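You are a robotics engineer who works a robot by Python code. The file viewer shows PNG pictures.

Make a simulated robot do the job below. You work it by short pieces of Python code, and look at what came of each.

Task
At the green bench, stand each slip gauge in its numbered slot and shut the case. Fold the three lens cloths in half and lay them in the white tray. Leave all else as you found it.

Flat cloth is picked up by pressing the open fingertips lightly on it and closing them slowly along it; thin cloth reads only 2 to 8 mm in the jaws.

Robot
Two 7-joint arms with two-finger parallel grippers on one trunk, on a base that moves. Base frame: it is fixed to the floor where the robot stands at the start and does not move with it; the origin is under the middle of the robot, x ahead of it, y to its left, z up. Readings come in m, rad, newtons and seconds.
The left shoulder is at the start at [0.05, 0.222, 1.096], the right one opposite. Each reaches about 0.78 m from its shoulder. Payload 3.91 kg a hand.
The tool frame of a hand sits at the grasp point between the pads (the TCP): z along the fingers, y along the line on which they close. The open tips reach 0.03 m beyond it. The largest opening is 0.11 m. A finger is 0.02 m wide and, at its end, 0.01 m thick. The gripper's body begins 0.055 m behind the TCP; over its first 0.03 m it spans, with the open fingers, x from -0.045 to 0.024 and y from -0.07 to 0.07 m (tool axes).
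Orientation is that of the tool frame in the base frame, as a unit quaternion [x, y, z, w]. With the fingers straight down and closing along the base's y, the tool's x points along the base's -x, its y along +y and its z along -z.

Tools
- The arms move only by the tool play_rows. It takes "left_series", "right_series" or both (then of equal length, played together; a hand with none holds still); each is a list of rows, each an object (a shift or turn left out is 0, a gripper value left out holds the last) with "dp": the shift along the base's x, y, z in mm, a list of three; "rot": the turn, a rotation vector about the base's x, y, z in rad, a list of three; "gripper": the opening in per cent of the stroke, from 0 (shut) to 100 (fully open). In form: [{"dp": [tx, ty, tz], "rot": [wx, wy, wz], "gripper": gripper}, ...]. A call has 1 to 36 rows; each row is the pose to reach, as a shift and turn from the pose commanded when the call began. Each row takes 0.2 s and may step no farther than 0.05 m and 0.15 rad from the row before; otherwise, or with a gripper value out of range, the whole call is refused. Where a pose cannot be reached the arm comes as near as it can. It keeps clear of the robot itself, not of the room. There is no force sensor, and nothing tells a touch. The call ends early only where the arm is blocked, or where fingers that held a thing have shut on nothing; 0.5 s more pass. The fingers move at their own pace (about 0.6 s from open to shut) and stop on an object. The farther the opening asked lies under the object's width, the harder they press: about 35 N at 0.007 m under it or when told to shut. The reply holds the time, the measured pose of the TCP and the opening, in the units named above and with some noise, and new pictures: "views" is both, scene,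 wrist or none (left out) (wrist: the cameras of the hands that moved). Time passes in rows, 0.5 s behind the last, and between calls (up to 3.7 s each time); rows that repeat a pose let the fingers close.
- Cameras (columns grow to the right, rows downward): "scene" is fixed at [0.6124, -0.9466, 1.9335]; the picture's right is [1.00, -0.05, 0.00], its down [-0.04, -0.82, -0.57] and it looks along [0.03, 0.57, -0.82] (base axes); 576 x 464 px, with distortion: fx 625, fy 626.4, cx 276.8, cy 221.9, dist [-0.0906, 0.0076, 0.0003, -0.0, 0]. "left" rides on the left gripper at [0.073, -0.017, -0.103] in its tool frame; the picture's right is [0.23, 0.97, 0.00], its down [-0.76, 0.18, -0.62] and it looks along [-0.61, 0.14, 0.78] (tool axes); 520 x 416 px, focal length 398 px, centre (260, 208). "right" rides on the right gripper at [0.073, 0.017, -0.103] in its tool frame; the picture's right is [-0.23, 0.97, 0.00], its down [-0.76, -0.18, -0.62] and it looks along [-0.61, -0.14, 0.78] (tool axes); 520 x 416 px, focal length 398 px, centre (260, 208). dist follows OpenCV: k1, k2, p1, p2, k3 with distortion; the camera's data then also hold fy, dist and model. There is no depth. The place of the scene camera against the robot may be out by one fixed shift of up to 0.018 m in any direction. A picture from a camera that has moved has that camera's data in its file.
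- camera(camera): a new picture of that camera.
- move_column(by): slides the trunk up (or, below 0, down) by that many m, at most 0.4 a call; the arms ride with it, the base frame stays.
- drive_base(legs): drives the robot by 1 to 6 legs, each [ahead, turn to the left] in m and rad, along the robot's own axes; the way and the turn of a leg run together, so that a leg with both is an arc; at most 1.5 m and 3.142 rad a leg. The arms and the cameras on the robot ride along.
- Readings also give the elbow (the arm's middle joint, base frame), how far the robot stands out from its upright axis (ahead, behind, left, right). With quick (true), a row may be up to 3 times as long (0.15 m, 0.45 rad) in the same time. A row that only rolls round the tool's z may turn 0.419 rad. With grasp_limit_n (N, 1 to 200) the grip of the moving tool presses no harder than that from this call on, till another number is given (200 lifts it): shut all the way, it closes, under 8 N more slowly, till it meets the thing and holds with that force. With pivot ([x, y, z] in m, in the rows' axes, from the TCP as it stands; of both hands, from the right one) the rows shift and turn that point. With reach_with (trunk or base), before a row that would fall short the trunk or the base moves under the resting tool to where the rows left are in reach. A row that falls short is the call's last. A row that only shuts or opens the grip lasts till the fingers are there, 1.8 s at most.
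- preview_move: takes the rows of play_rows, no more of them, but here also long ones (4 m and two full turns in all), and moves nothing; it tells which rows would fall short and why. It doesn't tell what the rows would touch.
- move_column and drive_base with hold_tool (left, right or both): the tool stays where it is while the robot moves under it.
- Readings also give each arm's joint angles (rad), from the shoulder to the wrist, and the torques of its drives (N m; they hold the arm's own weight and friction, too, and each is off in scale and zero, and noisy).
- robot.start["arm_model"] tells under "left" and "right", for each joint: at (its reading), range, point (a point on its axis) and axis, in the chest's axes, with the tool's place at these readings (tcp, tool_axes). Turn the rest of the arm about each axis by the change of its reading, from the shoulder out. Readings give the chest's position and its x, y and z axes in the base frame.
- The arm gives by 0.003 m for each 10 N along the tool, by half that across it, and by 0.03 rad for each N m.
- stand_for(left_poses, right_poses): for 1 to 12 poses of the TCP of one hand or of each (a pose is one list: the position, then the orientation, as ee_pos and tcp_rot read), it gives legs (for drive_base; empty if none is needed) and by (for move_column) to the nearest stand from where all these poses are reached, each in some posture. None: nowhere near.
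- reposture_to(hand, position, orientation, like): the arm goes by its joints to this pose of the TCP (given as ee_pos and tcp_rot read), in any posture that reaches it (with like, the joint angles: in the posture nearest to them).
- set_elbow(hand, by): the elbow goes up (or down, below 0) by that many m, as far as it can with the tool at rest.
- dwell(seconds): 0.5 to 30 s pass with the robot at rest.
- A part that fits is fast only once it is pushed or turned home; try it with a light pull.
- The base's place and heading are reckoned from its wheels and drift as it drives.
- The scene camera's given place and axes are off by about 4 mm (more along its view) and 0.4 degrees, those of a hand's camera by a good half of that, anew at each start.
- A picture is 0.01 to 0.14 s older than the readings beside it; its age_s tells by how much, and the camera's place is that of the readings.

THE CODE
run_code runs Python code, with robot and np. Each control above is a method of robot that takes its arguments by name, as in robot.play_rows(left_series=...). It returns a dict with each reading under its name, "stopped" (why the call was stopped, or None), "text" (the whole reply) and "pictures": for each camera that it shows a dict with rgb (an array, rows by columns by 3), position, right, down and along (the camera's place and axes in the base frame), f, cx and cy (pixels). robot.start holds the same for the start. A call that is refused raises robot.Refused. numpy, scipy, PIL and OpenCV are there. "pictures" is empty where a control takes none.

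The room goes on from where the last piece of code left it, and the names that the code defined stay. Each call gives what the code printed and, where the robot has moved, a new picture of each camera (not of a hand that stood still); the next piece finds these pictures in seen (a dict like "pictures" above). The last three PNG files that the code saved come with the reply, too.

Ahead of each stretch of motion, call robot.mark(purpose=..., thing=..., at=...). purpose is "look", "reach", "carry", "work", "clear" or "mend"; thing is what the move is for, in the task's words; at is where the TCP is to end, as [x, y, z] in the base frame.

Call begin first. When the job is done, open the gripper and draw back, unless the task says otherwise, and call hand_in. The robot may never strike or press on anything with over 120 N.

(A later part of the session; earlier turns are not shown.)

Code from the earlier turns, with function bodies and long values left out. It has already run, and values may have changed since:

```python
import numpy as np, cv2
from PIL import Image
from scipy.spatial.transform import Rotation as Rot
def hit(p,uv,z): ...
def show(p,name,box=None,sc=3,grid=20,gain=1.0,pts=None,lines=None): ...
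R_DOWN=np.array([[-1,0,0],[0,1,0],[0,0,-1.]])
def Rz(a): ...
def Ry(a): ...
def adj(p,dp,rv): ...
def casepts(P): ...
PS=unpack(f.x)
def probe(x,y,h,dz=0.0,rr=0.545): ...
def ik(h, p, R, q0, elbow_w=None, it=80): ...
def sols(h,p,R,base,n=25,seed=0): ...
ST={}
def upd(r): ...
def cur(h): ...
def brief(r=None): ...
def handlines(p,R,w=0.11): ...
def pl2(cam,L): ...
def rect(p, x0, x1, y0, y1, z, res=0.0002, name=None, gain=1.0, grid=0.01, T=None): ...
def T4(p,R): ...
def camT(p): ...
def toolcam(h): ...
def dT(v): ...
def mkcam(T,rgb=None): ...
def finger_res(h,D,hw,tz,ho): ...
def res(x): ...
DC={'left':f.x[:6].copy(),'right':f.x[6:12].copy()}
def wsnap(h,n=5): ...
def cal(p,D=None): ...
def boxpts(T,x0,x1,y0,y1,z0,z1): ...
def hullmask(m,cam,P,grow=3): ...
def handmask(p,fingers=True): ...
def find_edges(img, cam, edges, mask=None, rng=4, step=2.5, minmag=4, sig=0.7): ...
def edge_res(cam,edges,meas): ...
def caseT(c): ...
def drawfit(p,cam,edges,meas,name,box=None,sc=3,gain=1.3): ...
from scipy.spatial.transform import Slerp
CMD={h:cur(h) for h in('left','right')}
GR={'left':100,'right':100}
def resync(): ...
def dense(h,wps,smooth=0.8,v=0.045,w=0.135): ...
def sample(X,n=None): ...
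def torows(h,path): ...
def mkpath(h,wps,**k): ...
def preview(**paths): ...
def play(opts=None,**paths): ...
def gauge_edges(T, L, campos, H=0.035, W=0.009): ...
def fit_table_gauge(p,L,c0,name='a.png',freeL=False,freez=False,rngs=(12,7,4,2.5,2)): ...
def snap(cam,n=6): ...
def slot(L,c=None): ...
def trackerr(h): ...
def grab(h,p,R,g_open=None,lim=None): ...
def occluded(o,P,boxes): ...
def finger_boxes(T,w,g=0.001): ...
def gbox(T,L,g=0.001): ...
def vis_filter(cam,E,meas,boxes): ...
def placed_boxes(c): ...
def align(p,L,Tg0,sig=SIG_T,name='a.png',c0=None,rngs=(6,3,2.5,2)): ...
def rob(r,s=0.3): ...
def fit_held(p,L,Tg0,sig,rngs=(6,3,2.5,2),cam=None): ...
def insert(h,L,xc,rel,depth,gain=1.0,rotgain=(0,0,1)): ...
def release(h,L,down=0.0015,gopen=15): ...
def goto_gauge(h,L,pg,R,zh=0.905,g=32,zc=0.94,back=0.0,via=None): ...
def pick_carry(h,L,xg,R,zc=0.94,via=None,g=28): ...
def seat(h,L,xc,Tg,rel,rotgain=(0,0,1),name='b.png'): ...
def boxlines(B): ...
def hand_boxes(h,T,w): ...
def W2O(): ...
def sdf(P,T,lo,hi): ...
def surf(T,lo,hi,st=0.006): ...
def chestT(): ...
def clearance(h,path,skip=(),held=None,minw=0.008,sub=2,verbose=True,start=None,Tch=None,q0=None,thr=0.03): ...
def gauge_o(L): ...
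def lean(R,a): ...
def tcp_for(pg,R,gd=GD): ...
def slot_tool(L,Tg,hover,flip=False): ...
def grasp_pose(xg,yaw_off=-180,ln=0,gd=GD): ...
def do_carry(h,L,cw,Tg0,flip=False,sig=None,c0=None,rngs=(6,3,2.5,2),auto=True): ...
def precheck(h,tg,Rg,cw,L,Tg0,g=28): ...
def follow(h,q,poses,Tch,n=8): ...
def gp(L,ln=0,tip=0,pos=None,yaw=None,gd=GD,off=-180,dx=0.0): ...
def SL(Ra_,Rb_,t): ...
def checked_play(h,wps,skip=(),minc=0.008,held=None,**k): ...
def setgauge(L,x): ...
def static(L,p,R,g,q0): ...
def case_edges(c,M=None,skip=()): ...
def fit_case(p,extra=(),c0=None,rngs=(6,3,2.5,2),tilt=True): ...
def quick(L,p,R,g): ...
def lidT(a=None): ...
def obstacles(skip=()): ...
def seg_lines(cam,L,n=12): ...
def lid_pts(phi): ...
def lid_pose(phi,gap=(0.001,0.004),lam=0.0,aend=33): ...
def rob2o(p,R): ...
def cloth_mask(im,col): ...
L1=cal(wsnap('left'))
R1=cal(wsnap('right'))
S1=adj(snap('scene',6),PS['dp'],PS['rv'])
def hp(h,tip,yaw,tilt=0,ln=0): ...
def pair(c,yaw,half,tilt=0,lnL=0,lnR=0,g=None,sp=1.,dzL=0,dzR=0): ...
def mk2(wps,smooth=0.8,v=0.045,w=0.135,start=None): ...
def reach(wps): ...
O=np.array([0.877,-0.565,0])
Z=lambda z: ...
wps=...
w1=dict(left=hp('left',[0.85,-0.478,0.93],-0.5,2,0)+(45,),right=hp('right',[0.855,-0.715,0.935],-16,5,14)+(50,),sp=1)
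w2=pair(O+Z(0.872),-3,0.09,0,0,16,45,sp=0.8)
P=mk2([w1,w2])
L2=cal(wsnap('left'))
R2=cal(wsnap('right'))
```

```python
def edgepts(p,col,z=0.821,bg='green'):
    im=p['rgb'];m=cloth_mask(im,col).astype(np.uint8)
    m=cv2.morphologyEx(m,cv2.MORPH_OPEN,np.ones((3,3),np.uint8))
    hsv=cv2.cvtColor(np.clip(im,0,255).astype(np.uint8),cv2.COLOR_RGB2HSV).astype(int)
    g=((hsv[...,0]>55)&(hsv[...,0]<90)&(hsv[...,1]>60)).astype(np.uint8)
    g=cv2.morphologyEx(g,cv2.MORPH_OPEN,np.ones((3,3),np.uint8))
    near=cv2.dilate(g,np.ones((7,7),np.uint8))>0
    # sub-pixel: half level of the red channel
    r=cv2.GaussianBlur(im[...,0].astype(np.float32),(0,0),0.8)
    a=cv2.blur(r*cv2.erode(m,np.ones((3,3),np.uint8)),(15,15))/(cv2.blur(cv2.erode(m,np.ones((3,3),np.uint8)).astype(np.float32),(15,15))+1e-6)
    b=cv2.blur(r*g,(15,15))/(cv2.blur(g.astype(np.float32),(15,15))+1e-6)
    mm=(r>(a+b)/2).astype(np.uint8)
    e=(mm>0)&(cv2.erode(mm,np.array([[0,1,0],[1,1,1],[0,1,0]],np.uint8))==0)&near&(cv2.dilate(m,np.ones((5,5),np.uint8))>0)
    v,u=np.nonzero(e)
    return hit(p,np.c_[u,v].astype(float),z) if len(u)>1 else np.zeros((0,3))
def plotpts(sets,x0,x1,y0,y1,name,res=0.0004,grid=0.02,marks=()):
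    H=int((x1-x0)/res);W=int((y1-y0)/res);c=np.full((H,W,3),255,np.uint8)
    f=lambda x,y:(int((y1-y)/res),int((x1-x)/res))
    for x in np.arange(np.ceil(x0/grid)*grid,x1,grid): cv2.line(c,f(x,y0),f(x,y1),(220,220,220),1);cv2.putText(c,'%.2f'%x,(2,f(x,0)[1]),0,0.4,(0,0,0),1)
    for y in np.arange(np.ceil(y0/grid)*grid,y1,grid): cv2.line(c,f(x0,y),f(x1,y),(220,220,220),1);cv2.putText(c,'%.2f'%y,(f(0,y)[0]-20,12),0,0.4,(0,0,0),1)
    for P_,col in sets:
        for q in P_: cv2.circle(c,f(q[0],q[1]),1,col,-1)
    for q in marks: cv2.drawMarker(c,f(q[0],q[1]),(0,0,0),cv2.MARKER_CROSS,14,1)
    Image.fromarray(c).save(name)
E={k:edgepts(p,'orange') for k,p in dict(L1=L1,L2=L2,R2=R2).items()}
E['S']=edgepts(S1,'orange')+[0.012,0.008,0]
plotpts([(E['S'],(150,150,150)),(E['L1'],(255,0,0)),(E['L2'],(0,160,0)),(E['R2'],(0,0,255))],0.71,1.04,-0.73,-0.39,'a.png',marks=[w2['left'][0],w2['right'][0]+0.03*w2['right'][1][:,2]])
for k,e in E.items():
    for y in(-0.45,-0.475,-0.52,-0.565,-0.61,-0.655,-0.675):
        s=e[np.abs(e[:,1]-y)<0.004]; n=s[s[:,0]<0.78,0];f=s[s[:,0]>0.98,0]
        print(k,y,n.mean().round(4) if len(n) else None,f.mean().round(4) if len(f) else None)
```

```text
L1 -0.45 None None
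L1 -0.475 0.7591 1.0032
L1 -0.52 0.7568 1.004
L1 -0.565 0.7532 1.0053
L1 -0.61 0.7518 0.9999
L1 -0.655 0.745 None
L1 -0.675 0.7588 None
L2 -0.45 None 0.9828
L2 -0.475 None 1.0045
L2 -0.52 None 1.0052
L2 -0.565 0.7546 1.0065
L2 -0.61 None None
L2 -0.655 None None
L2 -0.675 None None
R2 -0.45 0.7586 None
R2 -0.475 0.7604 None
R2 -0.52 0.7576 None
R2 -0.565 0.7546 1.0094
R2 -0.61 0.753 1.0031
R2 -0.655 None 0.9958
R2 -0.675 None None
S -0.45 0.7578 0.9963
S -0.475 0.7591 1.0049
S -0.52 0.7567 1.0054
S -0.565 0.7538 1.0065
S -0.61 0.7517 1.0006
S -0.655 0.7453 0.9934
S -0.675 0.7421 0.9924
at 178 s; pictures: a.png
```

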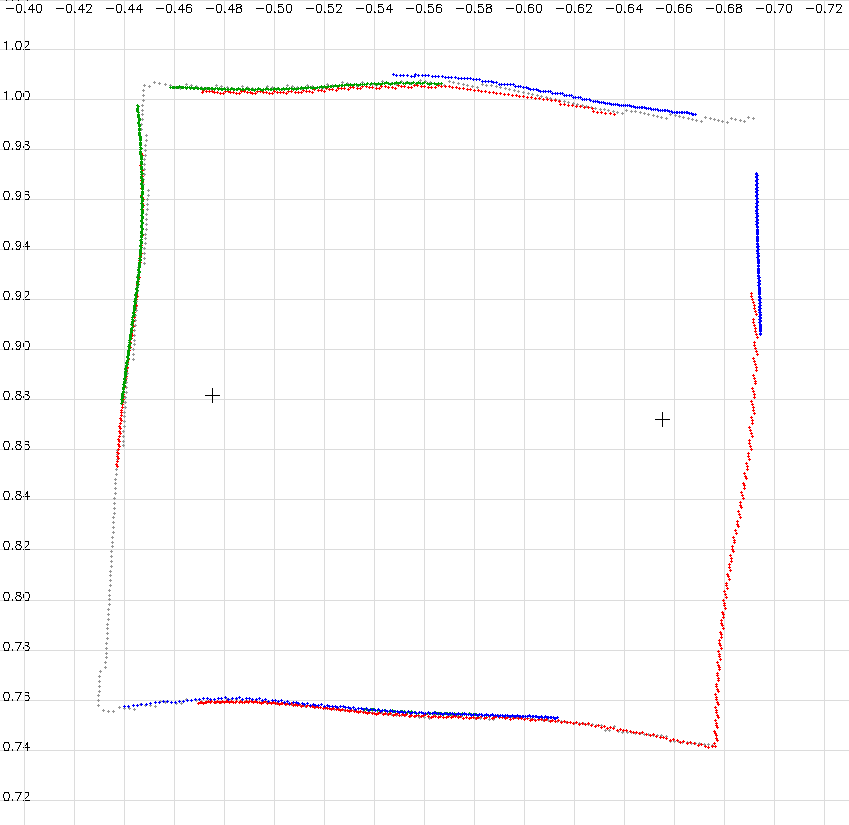

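```python
O=np.array([0.8757,-0.565,0]);YO=-3.4
def torq(): return {h:np.array([v for k,v in ST.items() if k.startswith(h) and 'torque' in k][0]) for h in('left','right')}
def readings(n=5):
    out={h:[] for h in('left','right')};tq={h:[] for h in out}
    for i in range(n):
        upd(robot.camera(camera='scene'))
        for h in out: out[h].append(trackerr(h));tq[h].append(torq()[h])
    return {h:(np.mean(out[h],0)*1000).round(2) for h in out},{h:np.mean(tq[h],0).round(2) for h in out}
e0,t0=readings();print(e0,t0)
wa=pair(O+Z(0.829),YO,0.09,0,0,16,45,sp=0.6,dzR=0.0028)
wb=pair(O+Z(0.8192),YO,0.09,0,0,16,45,sp=0.12,dzR=0.0028)
P=mk2([wa,wb]);print(len(P['left']),preview(**P))
robot.mark(purpose='reach',thing='orange lens cloth',at=wb['left'][0].round(4).tolist())
play(**P)
e1,t1=readings();print(e1,t1)
```

```text
{'left': array([ 0.09, -0.18, -0.2 ]), 'right': array([-0.06,  0.63, -0.14])} {'left': array([14.68,  1.42,  5.4 ,  1.17, -0.08,  0.05,  0.01]), 'right': array([15.31,  0.9 ,  3.  ,  0.88,  0.09,  0.31,  0.08])}
5 every row is in reach
left rows 5 at [ 0.8814 -0.475   0.8514] err mm [0.4 0.2 2.2] rot mrad [ 1. -1.  3.] w 0.0479 q [1.381, 0.543, -1.389, 0.998, 1.388, -1.553, -1.159] elb [0.616, -0.363, 1.05]
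right rows 5 at [ 0.8701 -0.663   0.8532] err mm [0.2 0.1 2.4] rot mrad [ 6. -2.  5.] w 0.0493 q [1.391, -0.166, -1.347, 0.532, 1.482, -1.36, -0.887] elb [0.628, -0.876, 1.049]
{'left': array([0.36, 0.16, 2.2 ]), 'right': array([0.23, 0.1 , 2.36])} {'left': array([13.22,  1.28,  4.47,  1.25, -0.01, -0.09, -0.05]), 'right': array([13.46, -0.09,  2.2 ,  0.08,  0.02,  0.06,  0.  ])}
at 179 s; pictures: scene, right, left
```

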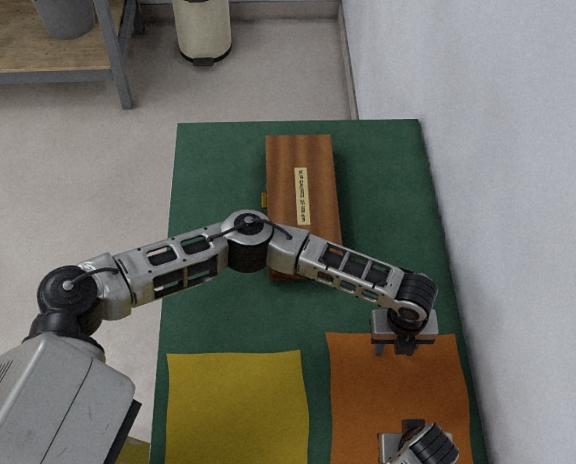

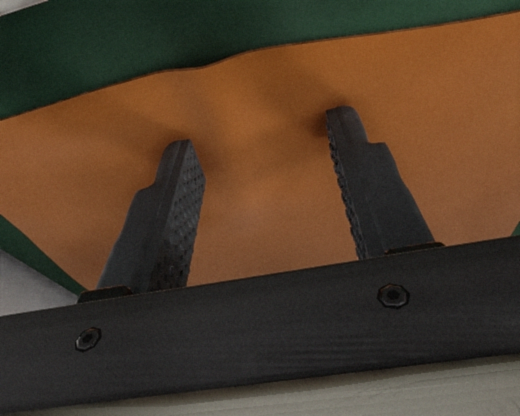

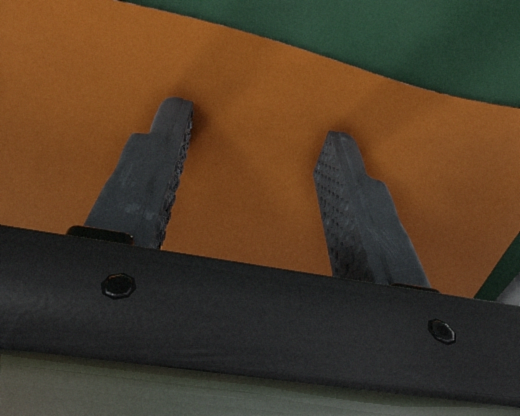

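```python
robot.mark(purpose='reach',thing='orange lens cloth',at=wb['left'][0].round(4).tolist())
gs=[40,35,30,25,20,15,10,5,0]
play(**{h:[(CMD[h][0],CMD[h][1],g) for g in gs] for h in('left','right')})
print(readings(3))
L3=cal(wsnap('left',3));R3=cal(wsnap('right',3))
show(L3,'a.png',sc=2,grid=0,gain=1.3);show(R3,'b.png',sc=2,grid=0,gain=1.3)
```

```text
left rows 9 at [ 0.8804 -0.4756  0.8514] err mm [-0.6 -0.4  2.2] rot mrad [-1.  1. -2.] w 0.0021 q [1.379, 0.545, -1.386, 1.002, 1.391, -1.555, -1.162] elb [0.616, -0.362, 1.05]
right rows 9 at [ 0.8703 -0.6628  0.8532] err mm [0.4 0.3 2.4] rot mrad [ 4. -6.  1.] w 0.0018 q [1.389, -0.159, -1.346, 0.55, 1.475, -1.356, -0.876] elb [0.628, -0.878, 1.048]
({'left': array([-0.64, -0.44,  2.2 ]), 'right': array([0.43, 0.3 , 2.36])}, {'left': array([12.92,  1.09,  4.18,  1.4 , -0.09,  0.32, -0.01]), 'right': array([12.95,  0.26,  2.4 ,  1.12,  0.27, -0.38,  0.04])})
at 183 s; pictures: scene, right, left, a.png, b.png
```

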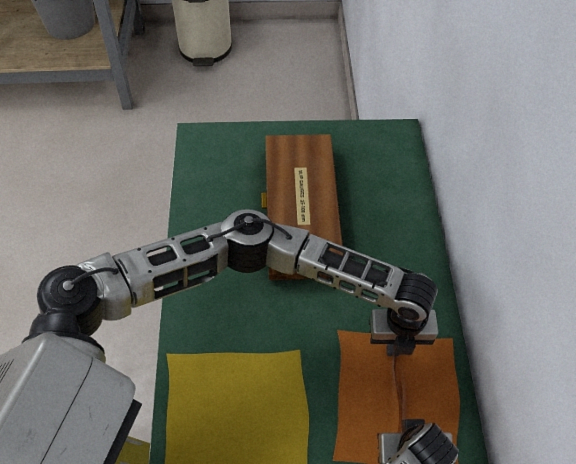

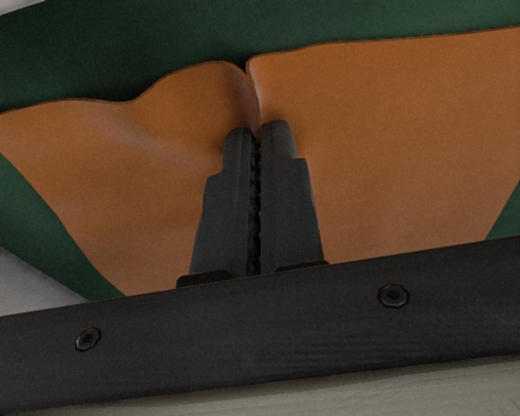

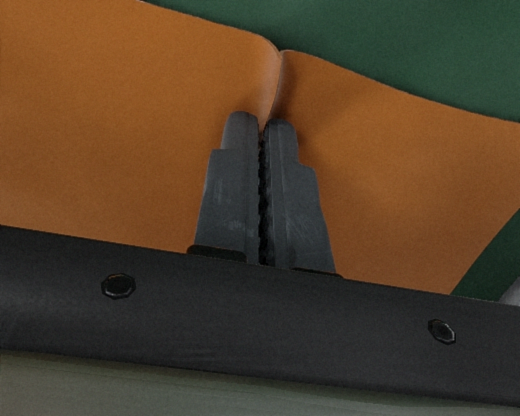

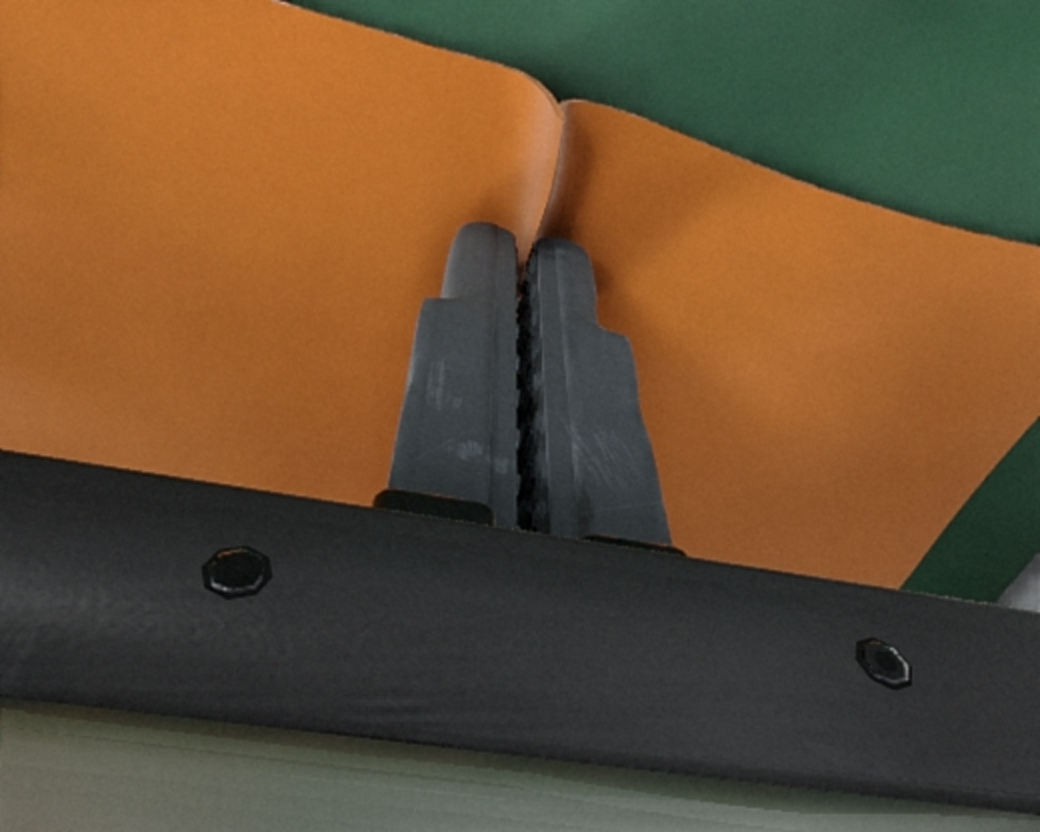

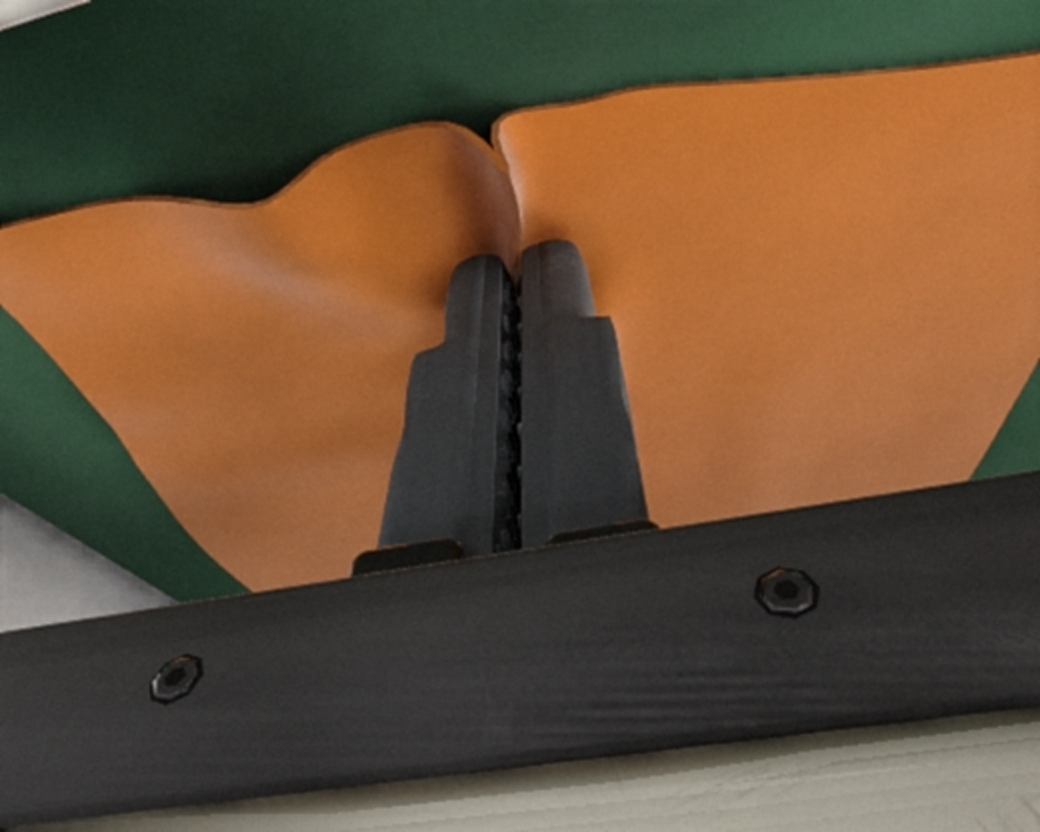

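```python
S3=adj(snap('scene',6),PS['dp'],PS['rv'])
show(S3,'c.png',box=(320,300,490,464),sc=6,grid=0,gain=1.4)
show(L3,'a.png',box=(200,10,340,170),sc=6,grid=0,gain=1.5)
E3={k:edgepts(p,'orange') for k,p in dict(L3=L3,R3=R3).items()}
E3['S']=edgepts(S3,'orange')+[0.012,0.008,0]
plotpts([(E['S'],(200,200,200)),(E3['S'],(0,0,0)),(E3['L3'],(0,160,0)),(E3['R3'],(0,0,255))],0.71,1.04,-0.73,-0.39,'b.png',marks=[cur(h)[0]+0.03*cur(h)[1][:,2] for h in('left','right')])
```

```text
at 183 s; pictures: c.png, a.png, b.png
```

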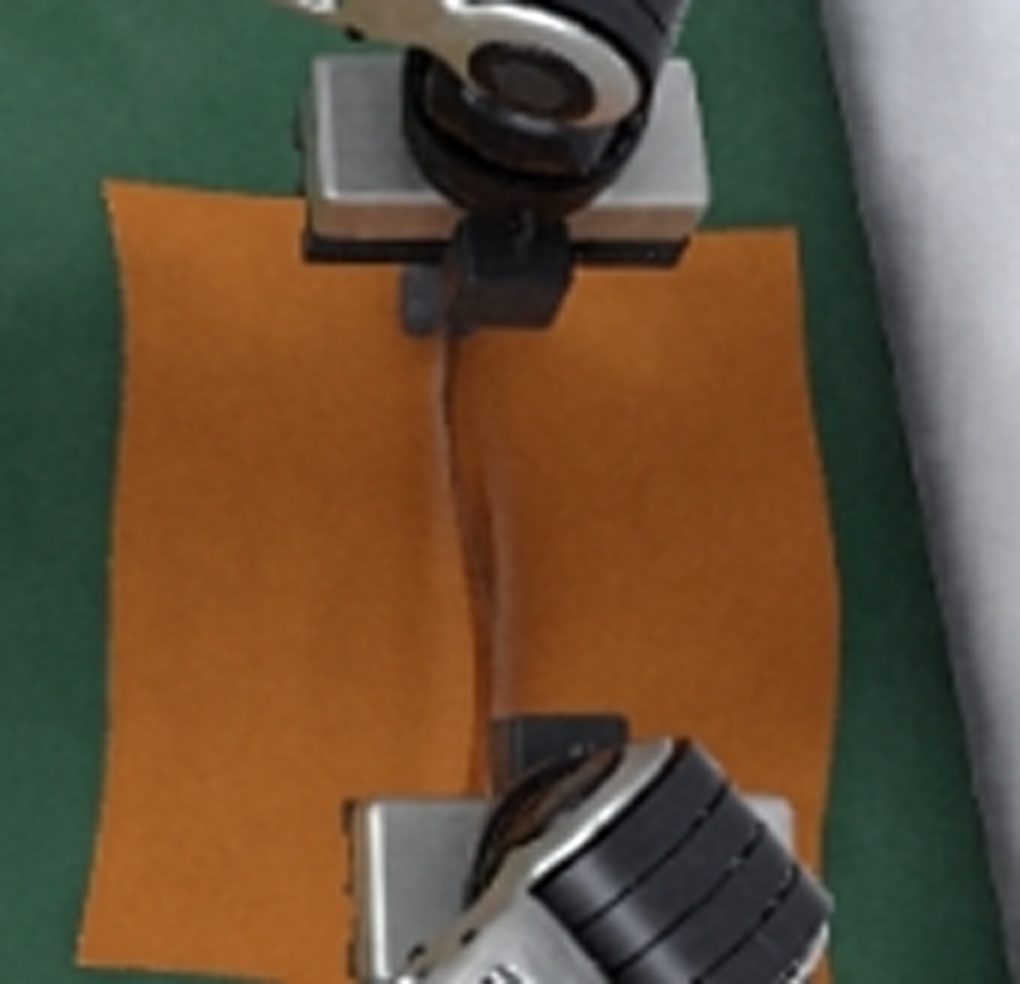

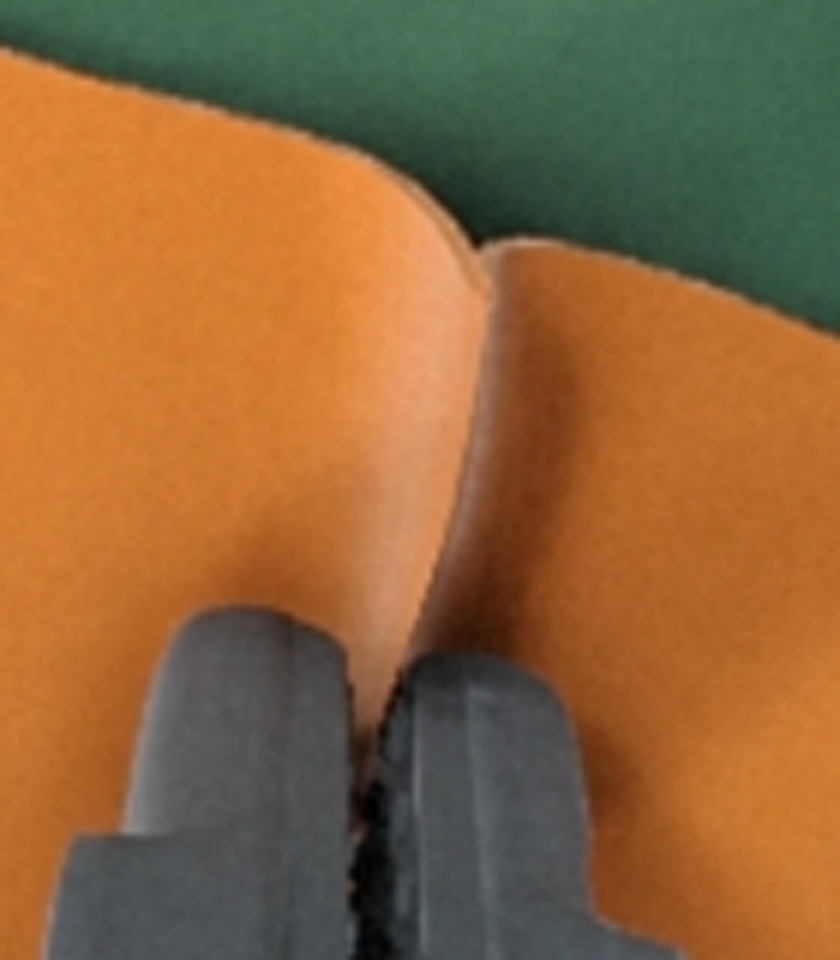

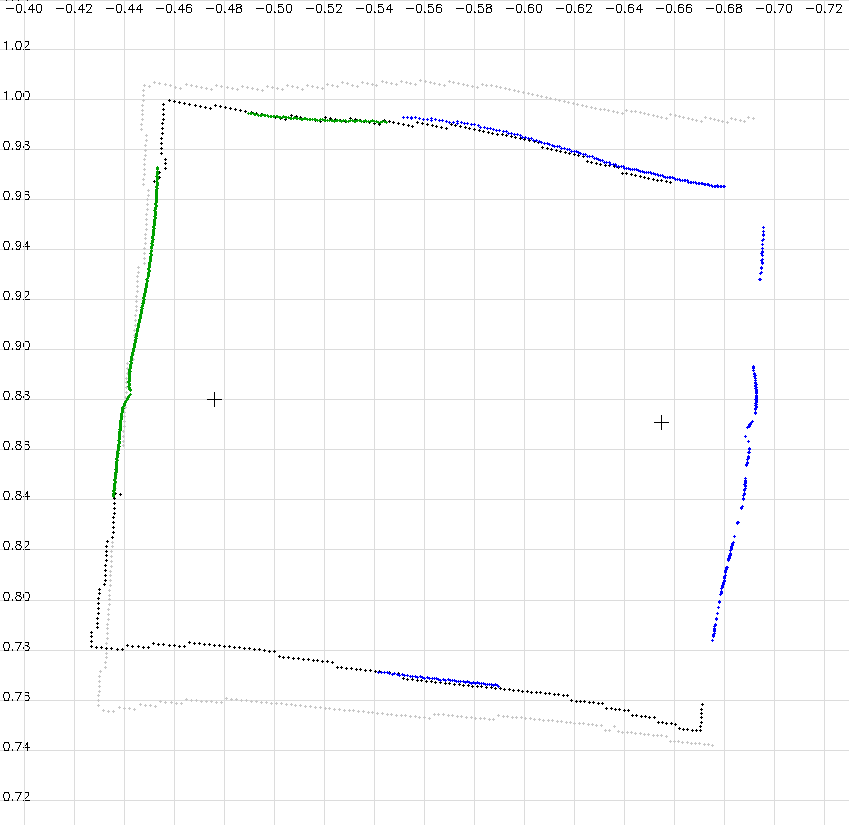

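```python
wc=pair(O+Z(0.87),YO,0.09,3,0,14,0,sp=0.35)
P=mk2([wc]);print(len(P['left']),preview(**P))
robot.mark(purpose='work',thing='orange lens cloth',at=wc['left'][0].round(4).tolist())
play(**P)
L4=cal(wsnap('left',3));R4=cal(wsnap('right',3));S4=adj(snap('scene',6),PS['dp'],PS['rv'])
show(L4,'a.png',sc=2,grid=0,gain=1.3);show(R4,'b.png',sc=2,grid=0,gain=1.3);show(S4,'c.png',box=(320,280,490,464),sc=5,grid=0,gain=1.4)
```

```text
5 every row is in reach
left rows 5 at [ 0.8795 -0.4749  0.9   ] err mm [0.  0.2 0. ] rot mrad [ 0.  3. -0.] w 0.0021 q [1.463, 0.6, -1.388, 1.11, 1.415, -1.595, -1.108] elb [0.611, -0.348, 1.073]
right rows 5 at [ 0.8687 -0.6618  0.8995] err mm [0.3 0.2 0.4] rot mrad [4. 2. 3.] w 0.0018 q [1.482, -0.117, -1.396, 0.677, 1.506, -1.403, -0.775] elb [0.633, -0.891, 1.074]
at 185 s; pictures: scene, right, left, a.png, b.png, c.png
```

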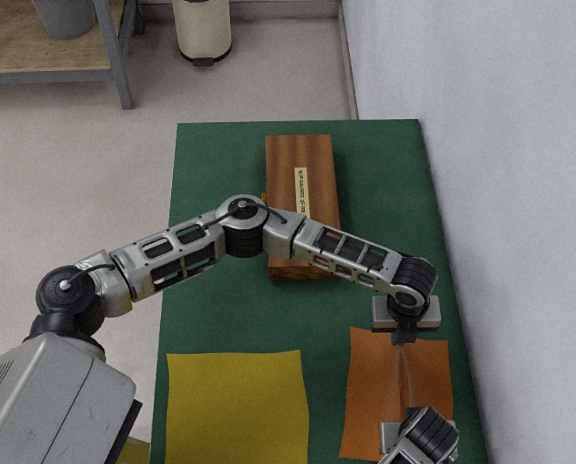

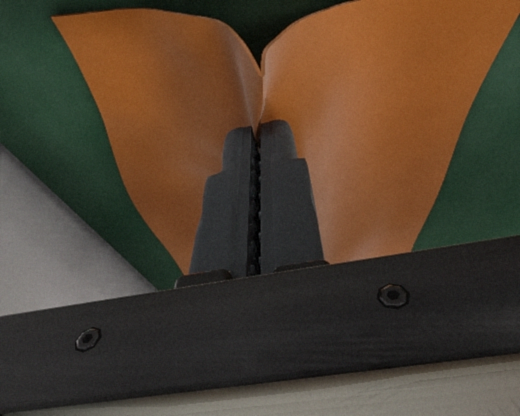

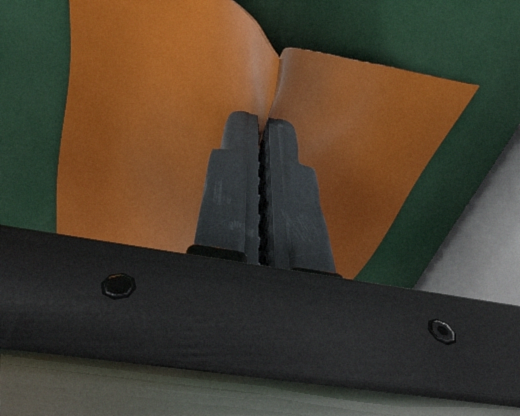

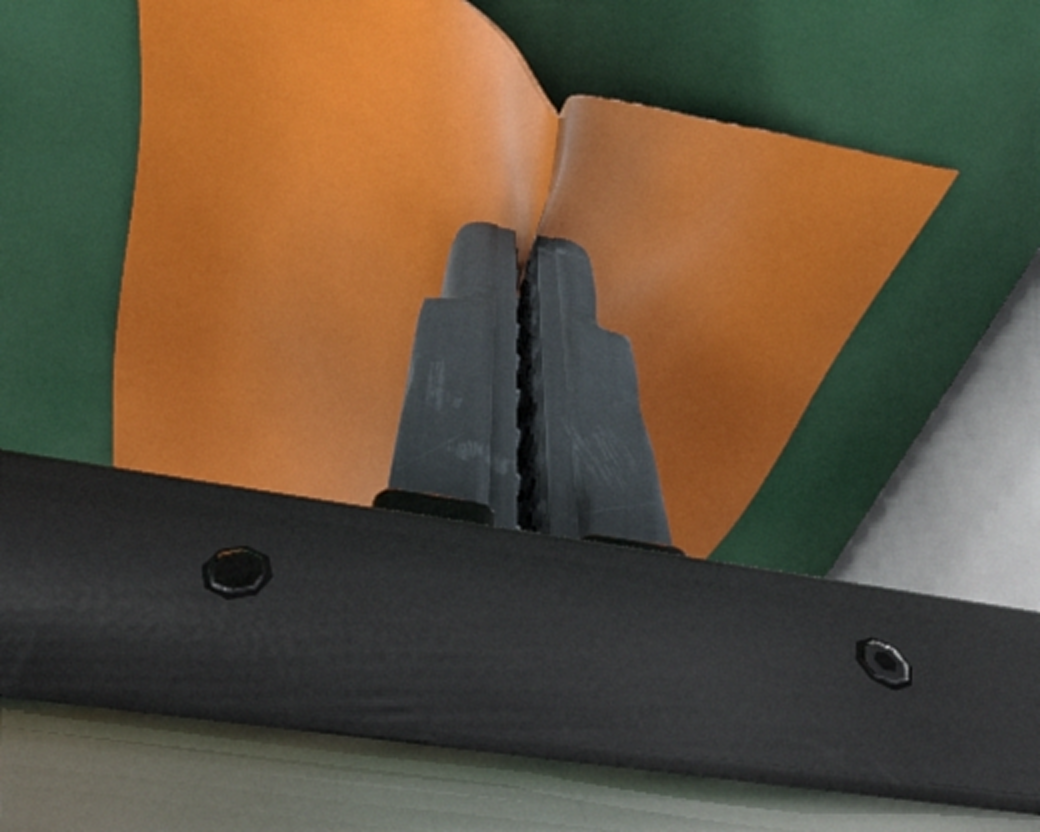

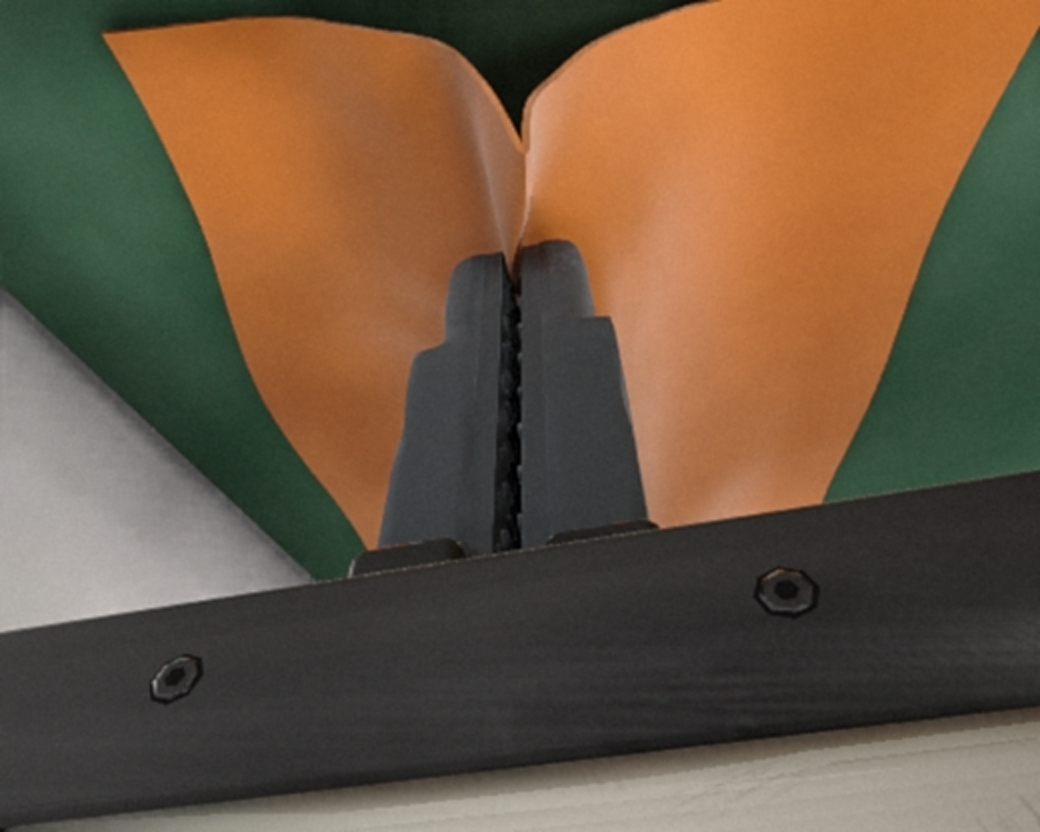

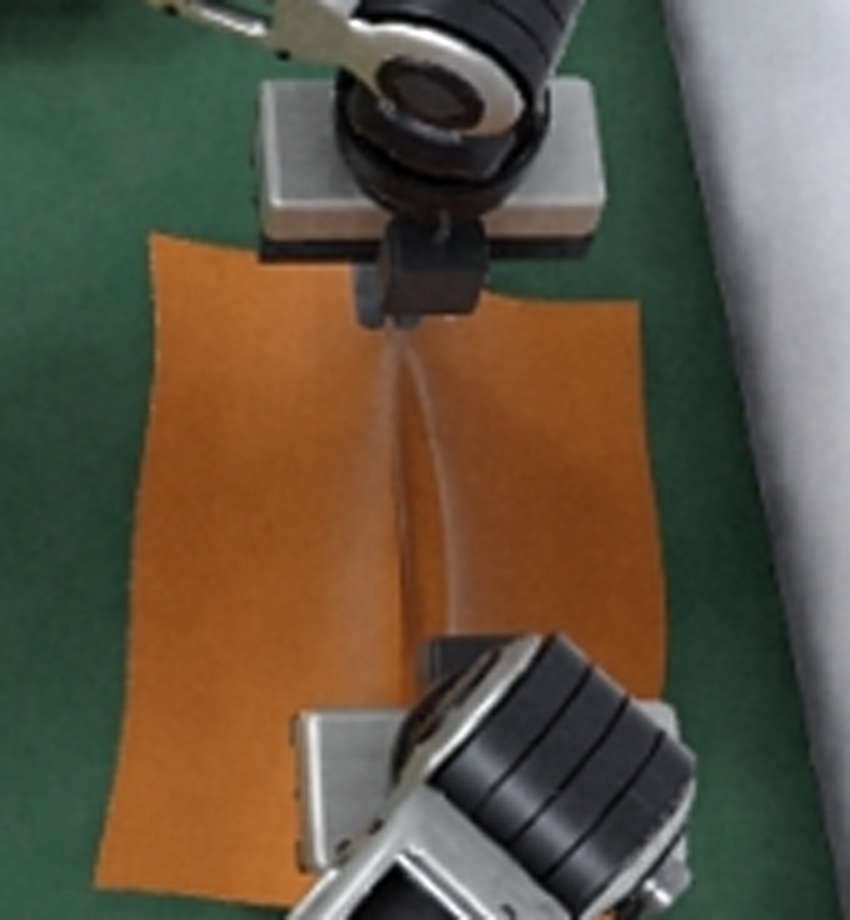

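```python
E4={k:edgepts(p,'orange') for k,p in dict(L4=L4,R4=R4).items()}
E4['S']=edgepts(S4,'orange')+[0.012,0.008,0]
tips={h:cur(h)[0]+0.03*cur(h)[1][:,2] for h in('left','right')};print(tips)
plotpts([(E['S'],(200,200,200)),(E3['S'],(255,160,160)),(E4['S'],(0,0,0)),(E4['L4'],(0,160,0)),(E4['R4'],(0,0,255))],0.71,1.04,-0.73,-0.39,'b.png',marks=tips.values())
for k,e in E4.items():
    for h in tips:
        s=e[np.abs(e[:,1]-tips[h][1])<0.006]; n=s[s[:,0]<0.82];f=s[s[:,0]>0.93]
        print(k,h,'near',np.linalg.norm(n.mean(0)-tips[h]).round(4) if len(n) else None,'far',np.linalg.norm(f.mean(0)-tips[h]).round(4) if len(f) else None)
rect(S4,0.82,0.92,-0.68,-0.45,0.868,res=0.00025,name='a.png',gain=1.5,grid=0.02)
```

```text
{'left': array([ 0.881, -0.475,  0.87 ]), 'right': array([ 0.8706, -0.6545,  0.8705])}
L4 left near 0.0937 far 0.116
L4 right near None far None
R4 left near 0.0939 far None
R4 right near 0.1178 far 0.0965
S left near 0.0938 far 0.1164
S right near 0.1197 far None
at 185 s; pictures: b.png, a.png
```

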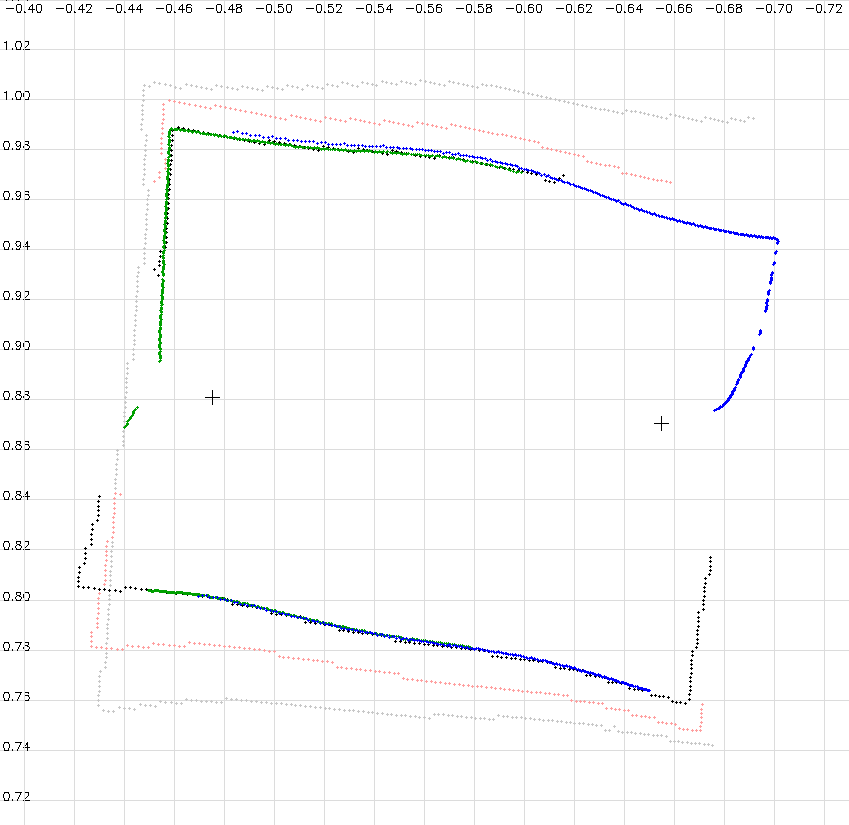

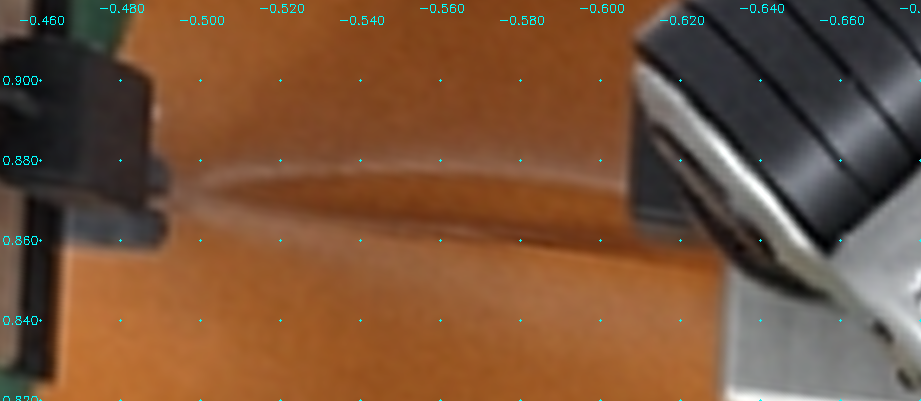

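```python
u=Rz(YO)@np.array([0,1.,0]);ex=Rz(YO)@np.array([1.,0,0])
tl=O+0.09*u;tr=O-0.09*u
def both(l,r,**k): return dict(left=l,right=r,**{'sp':1,**k})
hl=hp('left',tl+Z(0.8222),YO)+(0,)
wps=[both(hp('left',tl+Z(0.829),YO)+(0,),hp('right',tr+Z(0.8318),YO,0,16)+(0,),sp=0.35),
     both(hl,hp('right',tr+Z(0.8222),YO,0,16)+(0,),sp=0.12)]
P=mk2(wps)
for g in(5,10,15,20,25,30,36):
    P['left'].append(hl);P['right'].append(hp('right',tr+Z(0.8222)+ex*(g*0.0011-0.002)/2,YO,0,16)+(g,))
tr2=tr+ex*(36*0.0011-0.002)/2
for z,dx in((0.8222,0),(0.828,0),(0.838,-0.003),(0.843,-0.008)):
    P['left'].append(hl);P['right'].append(hp('right',tr2+Z(z)+ex*dx,YO,0,16)+(36,))
print(len(P['left']),preview(**P))
robot.mark(purpose='mend',thing='orange lens cloth',at=P['right'][-1][0].round(4).tolist())
play(**P)
L5=cal(wsnap('left',3));R5=cal(wsnap('right',3));S5=adj(snap('scene',6),PS['dp'],PS['rv'])
show(R5,'b.png',sc=2,grid=0,gain=1.3);show(S5,'c.png',box=(320,280,490,464),sc=5,grid=0,gain=1.4)
E5={k:edgepts(p,'orange') for k,p in dict(L=L5,R=R5).items()}
E5['S']=edgepts(S5,'orange')+[0.012,0.008,0]
tips={h:cur(h)[0]+0.03*cur(h)[1][:,2] for h in('left','right')};print(tips)
plotpts([(E['S'],(200,200,200)),(E3['S'],(255,160,160)),(E5['S'],(0,0,0)),(E5['L'],(0,160,0)),(E5['R'],(0,0,255))],0.71,1.04,-0.73,-0.39,'a.png',marks=tips.values())
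```

```text
17 right hand would fall short: row 13, 14, 15 (row 13: joint 2 at its end (1 is at the shoulder); short by 0.006 m and 0.0 rad; another posture of the arm reaches the last pose; with reach_with the robot looks for a place from which the rows are in reach)
!!! None {'left': (np.float64(0.0011079020986153162), 0.003124484369611808), 'right': (np.float64(0.018490766644540656), 0.004586416869569997)}
clock: 189.1
left_ee_pos: [0.8805, -0.4748, 0.8531]
left_tcp_rot: [0.727, 0.686, 0.001, -0.001]
left_width: 0.0021
left_joint angles: [1.398, 0.548, -1.417, 1.005, 1.41, -1.546, -1.152]
left_joint torques: [13.61, 1.26, 4.95, 1.24, 0.04, 0.27, -0.03]
left_elbow: [0.616, -0.361, 1.053]
right_ee_pos: [0.8829, -0.6645, 0.8535]
right_tcp_rot: [-0.679, 0.721, 0.097, 0.103]
right_width: 0.0392
right_joint angles: [1.344, -0.407, -0.058, 0.213, 0.225, -1.457, -1.143]
right_joint torques: [12.46, 0.77, 0.0, 3.15, -0.38, -0.48, 0.0]
right_elbow: [0.613, -0.826, 1.054]
right hand out of reach, approache
Traceback (most recent call last):
  File "code84", line 15, in <module>
    play(**P)
    ~~~~^^^^^
  File "code16", line 47, in play
    print('!!!',r['stopped'],err); print(r['text'][:600]); resync(); raise RuntimeError('move not completed')
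                                                                     ^^^^^^^^^^^^^^^^^^^^^^^^^^^^^^^^^^^^^^^^
RuntimeError: move not completed
at 189 s; pictures: scene, right, left
```

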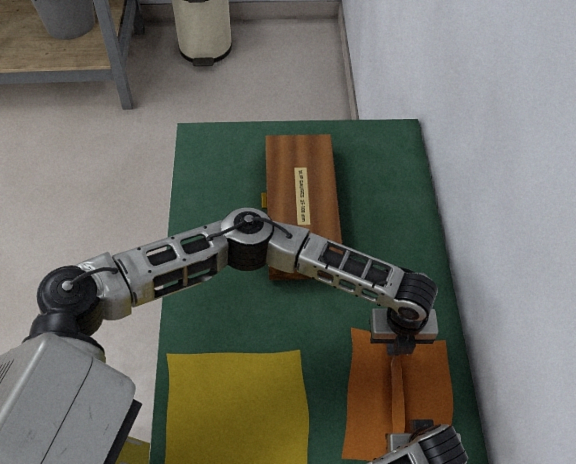

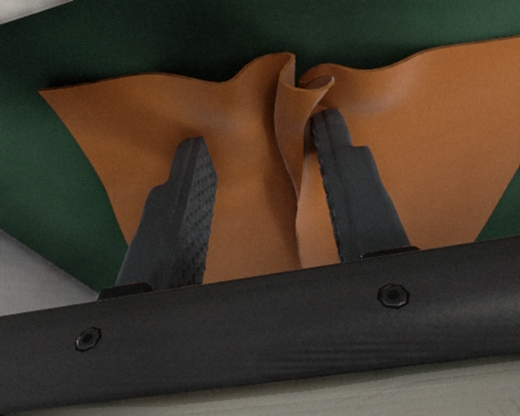

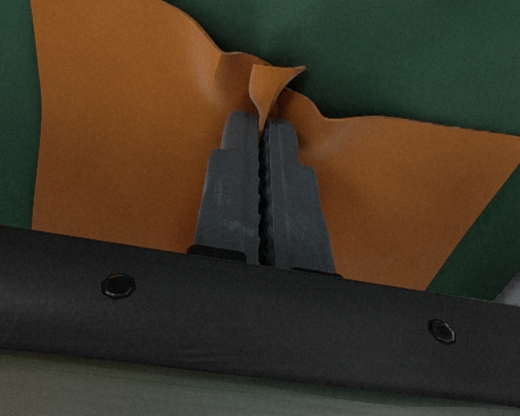

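```python
brief()
def go(P,opts=None):
    t=preview(**P)
    if not t.startswith('every row'): print('NOT PLAYED:',t); raise RuntimeError('preview')
    return play(opts,**P)
L5=cal(wsnap('left',4));R5=cal(wsnap('right',6));S5=adj(snap('scene',6),PS['dp'],PS['rv'])
show(R5,'b.png',box=(150,20,420,290),sc=4,grid=20,gain=1.7);show(S5,'c.png',box=(320,280,490,464),sc=5,grid=0,gain=1.4)
E5={k:edgepts(p,'orange') for k,p in dict(L=L5,R=R5).items()}
E5['S']=edgepts(S5,'orange')+[0.012,0.008,0]
tips={h:cur(h)[0]+0.03*cur(h)[1][:,2] for h in('left','right')};print(tips)
plotpts([(E['S'],(200,200,200)),(E4['S'],(255,160,160)),(E5['S'],(0,0,0)),(E5['L'],(0,160,0)),(E5['R'],(0,0,255))],0.71,1.04,-0.73,-0.39,'a.png',marks=tips.values())
```

```text
t 189.1 stopped None base [0.2934, -0.7147, -0.026] chest [0.2951, -0.7134, 1.0956]
  left [ 0.8805 -0.4748  0.8531] eul [-93.32  -0.     0.16] w 0.0021 q [1.398, 0.548, -1.417, 1.005, 1.41, -1.546, -1.152] elb [0.616, -0.361, 1.053]
  right [ 0.8829 -0.6645  0.8535] eul [86.7  -0.96 16.23] w 0.0392 q [1.344, -0.407, -0.058, 0.213, 0.225, -1.457, -1.143] elb [0.613, -0.826, 1.054]
  (picture changed while standing: [0, 0, 39269, 0, 0] )
{'left': array([ 0.8805, -0.4747,  0.8231]), 'right': array([ 0.8834, -0.6561,  0.8247])}
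at 189 s; pictures: b.png, c.png, a.png
```

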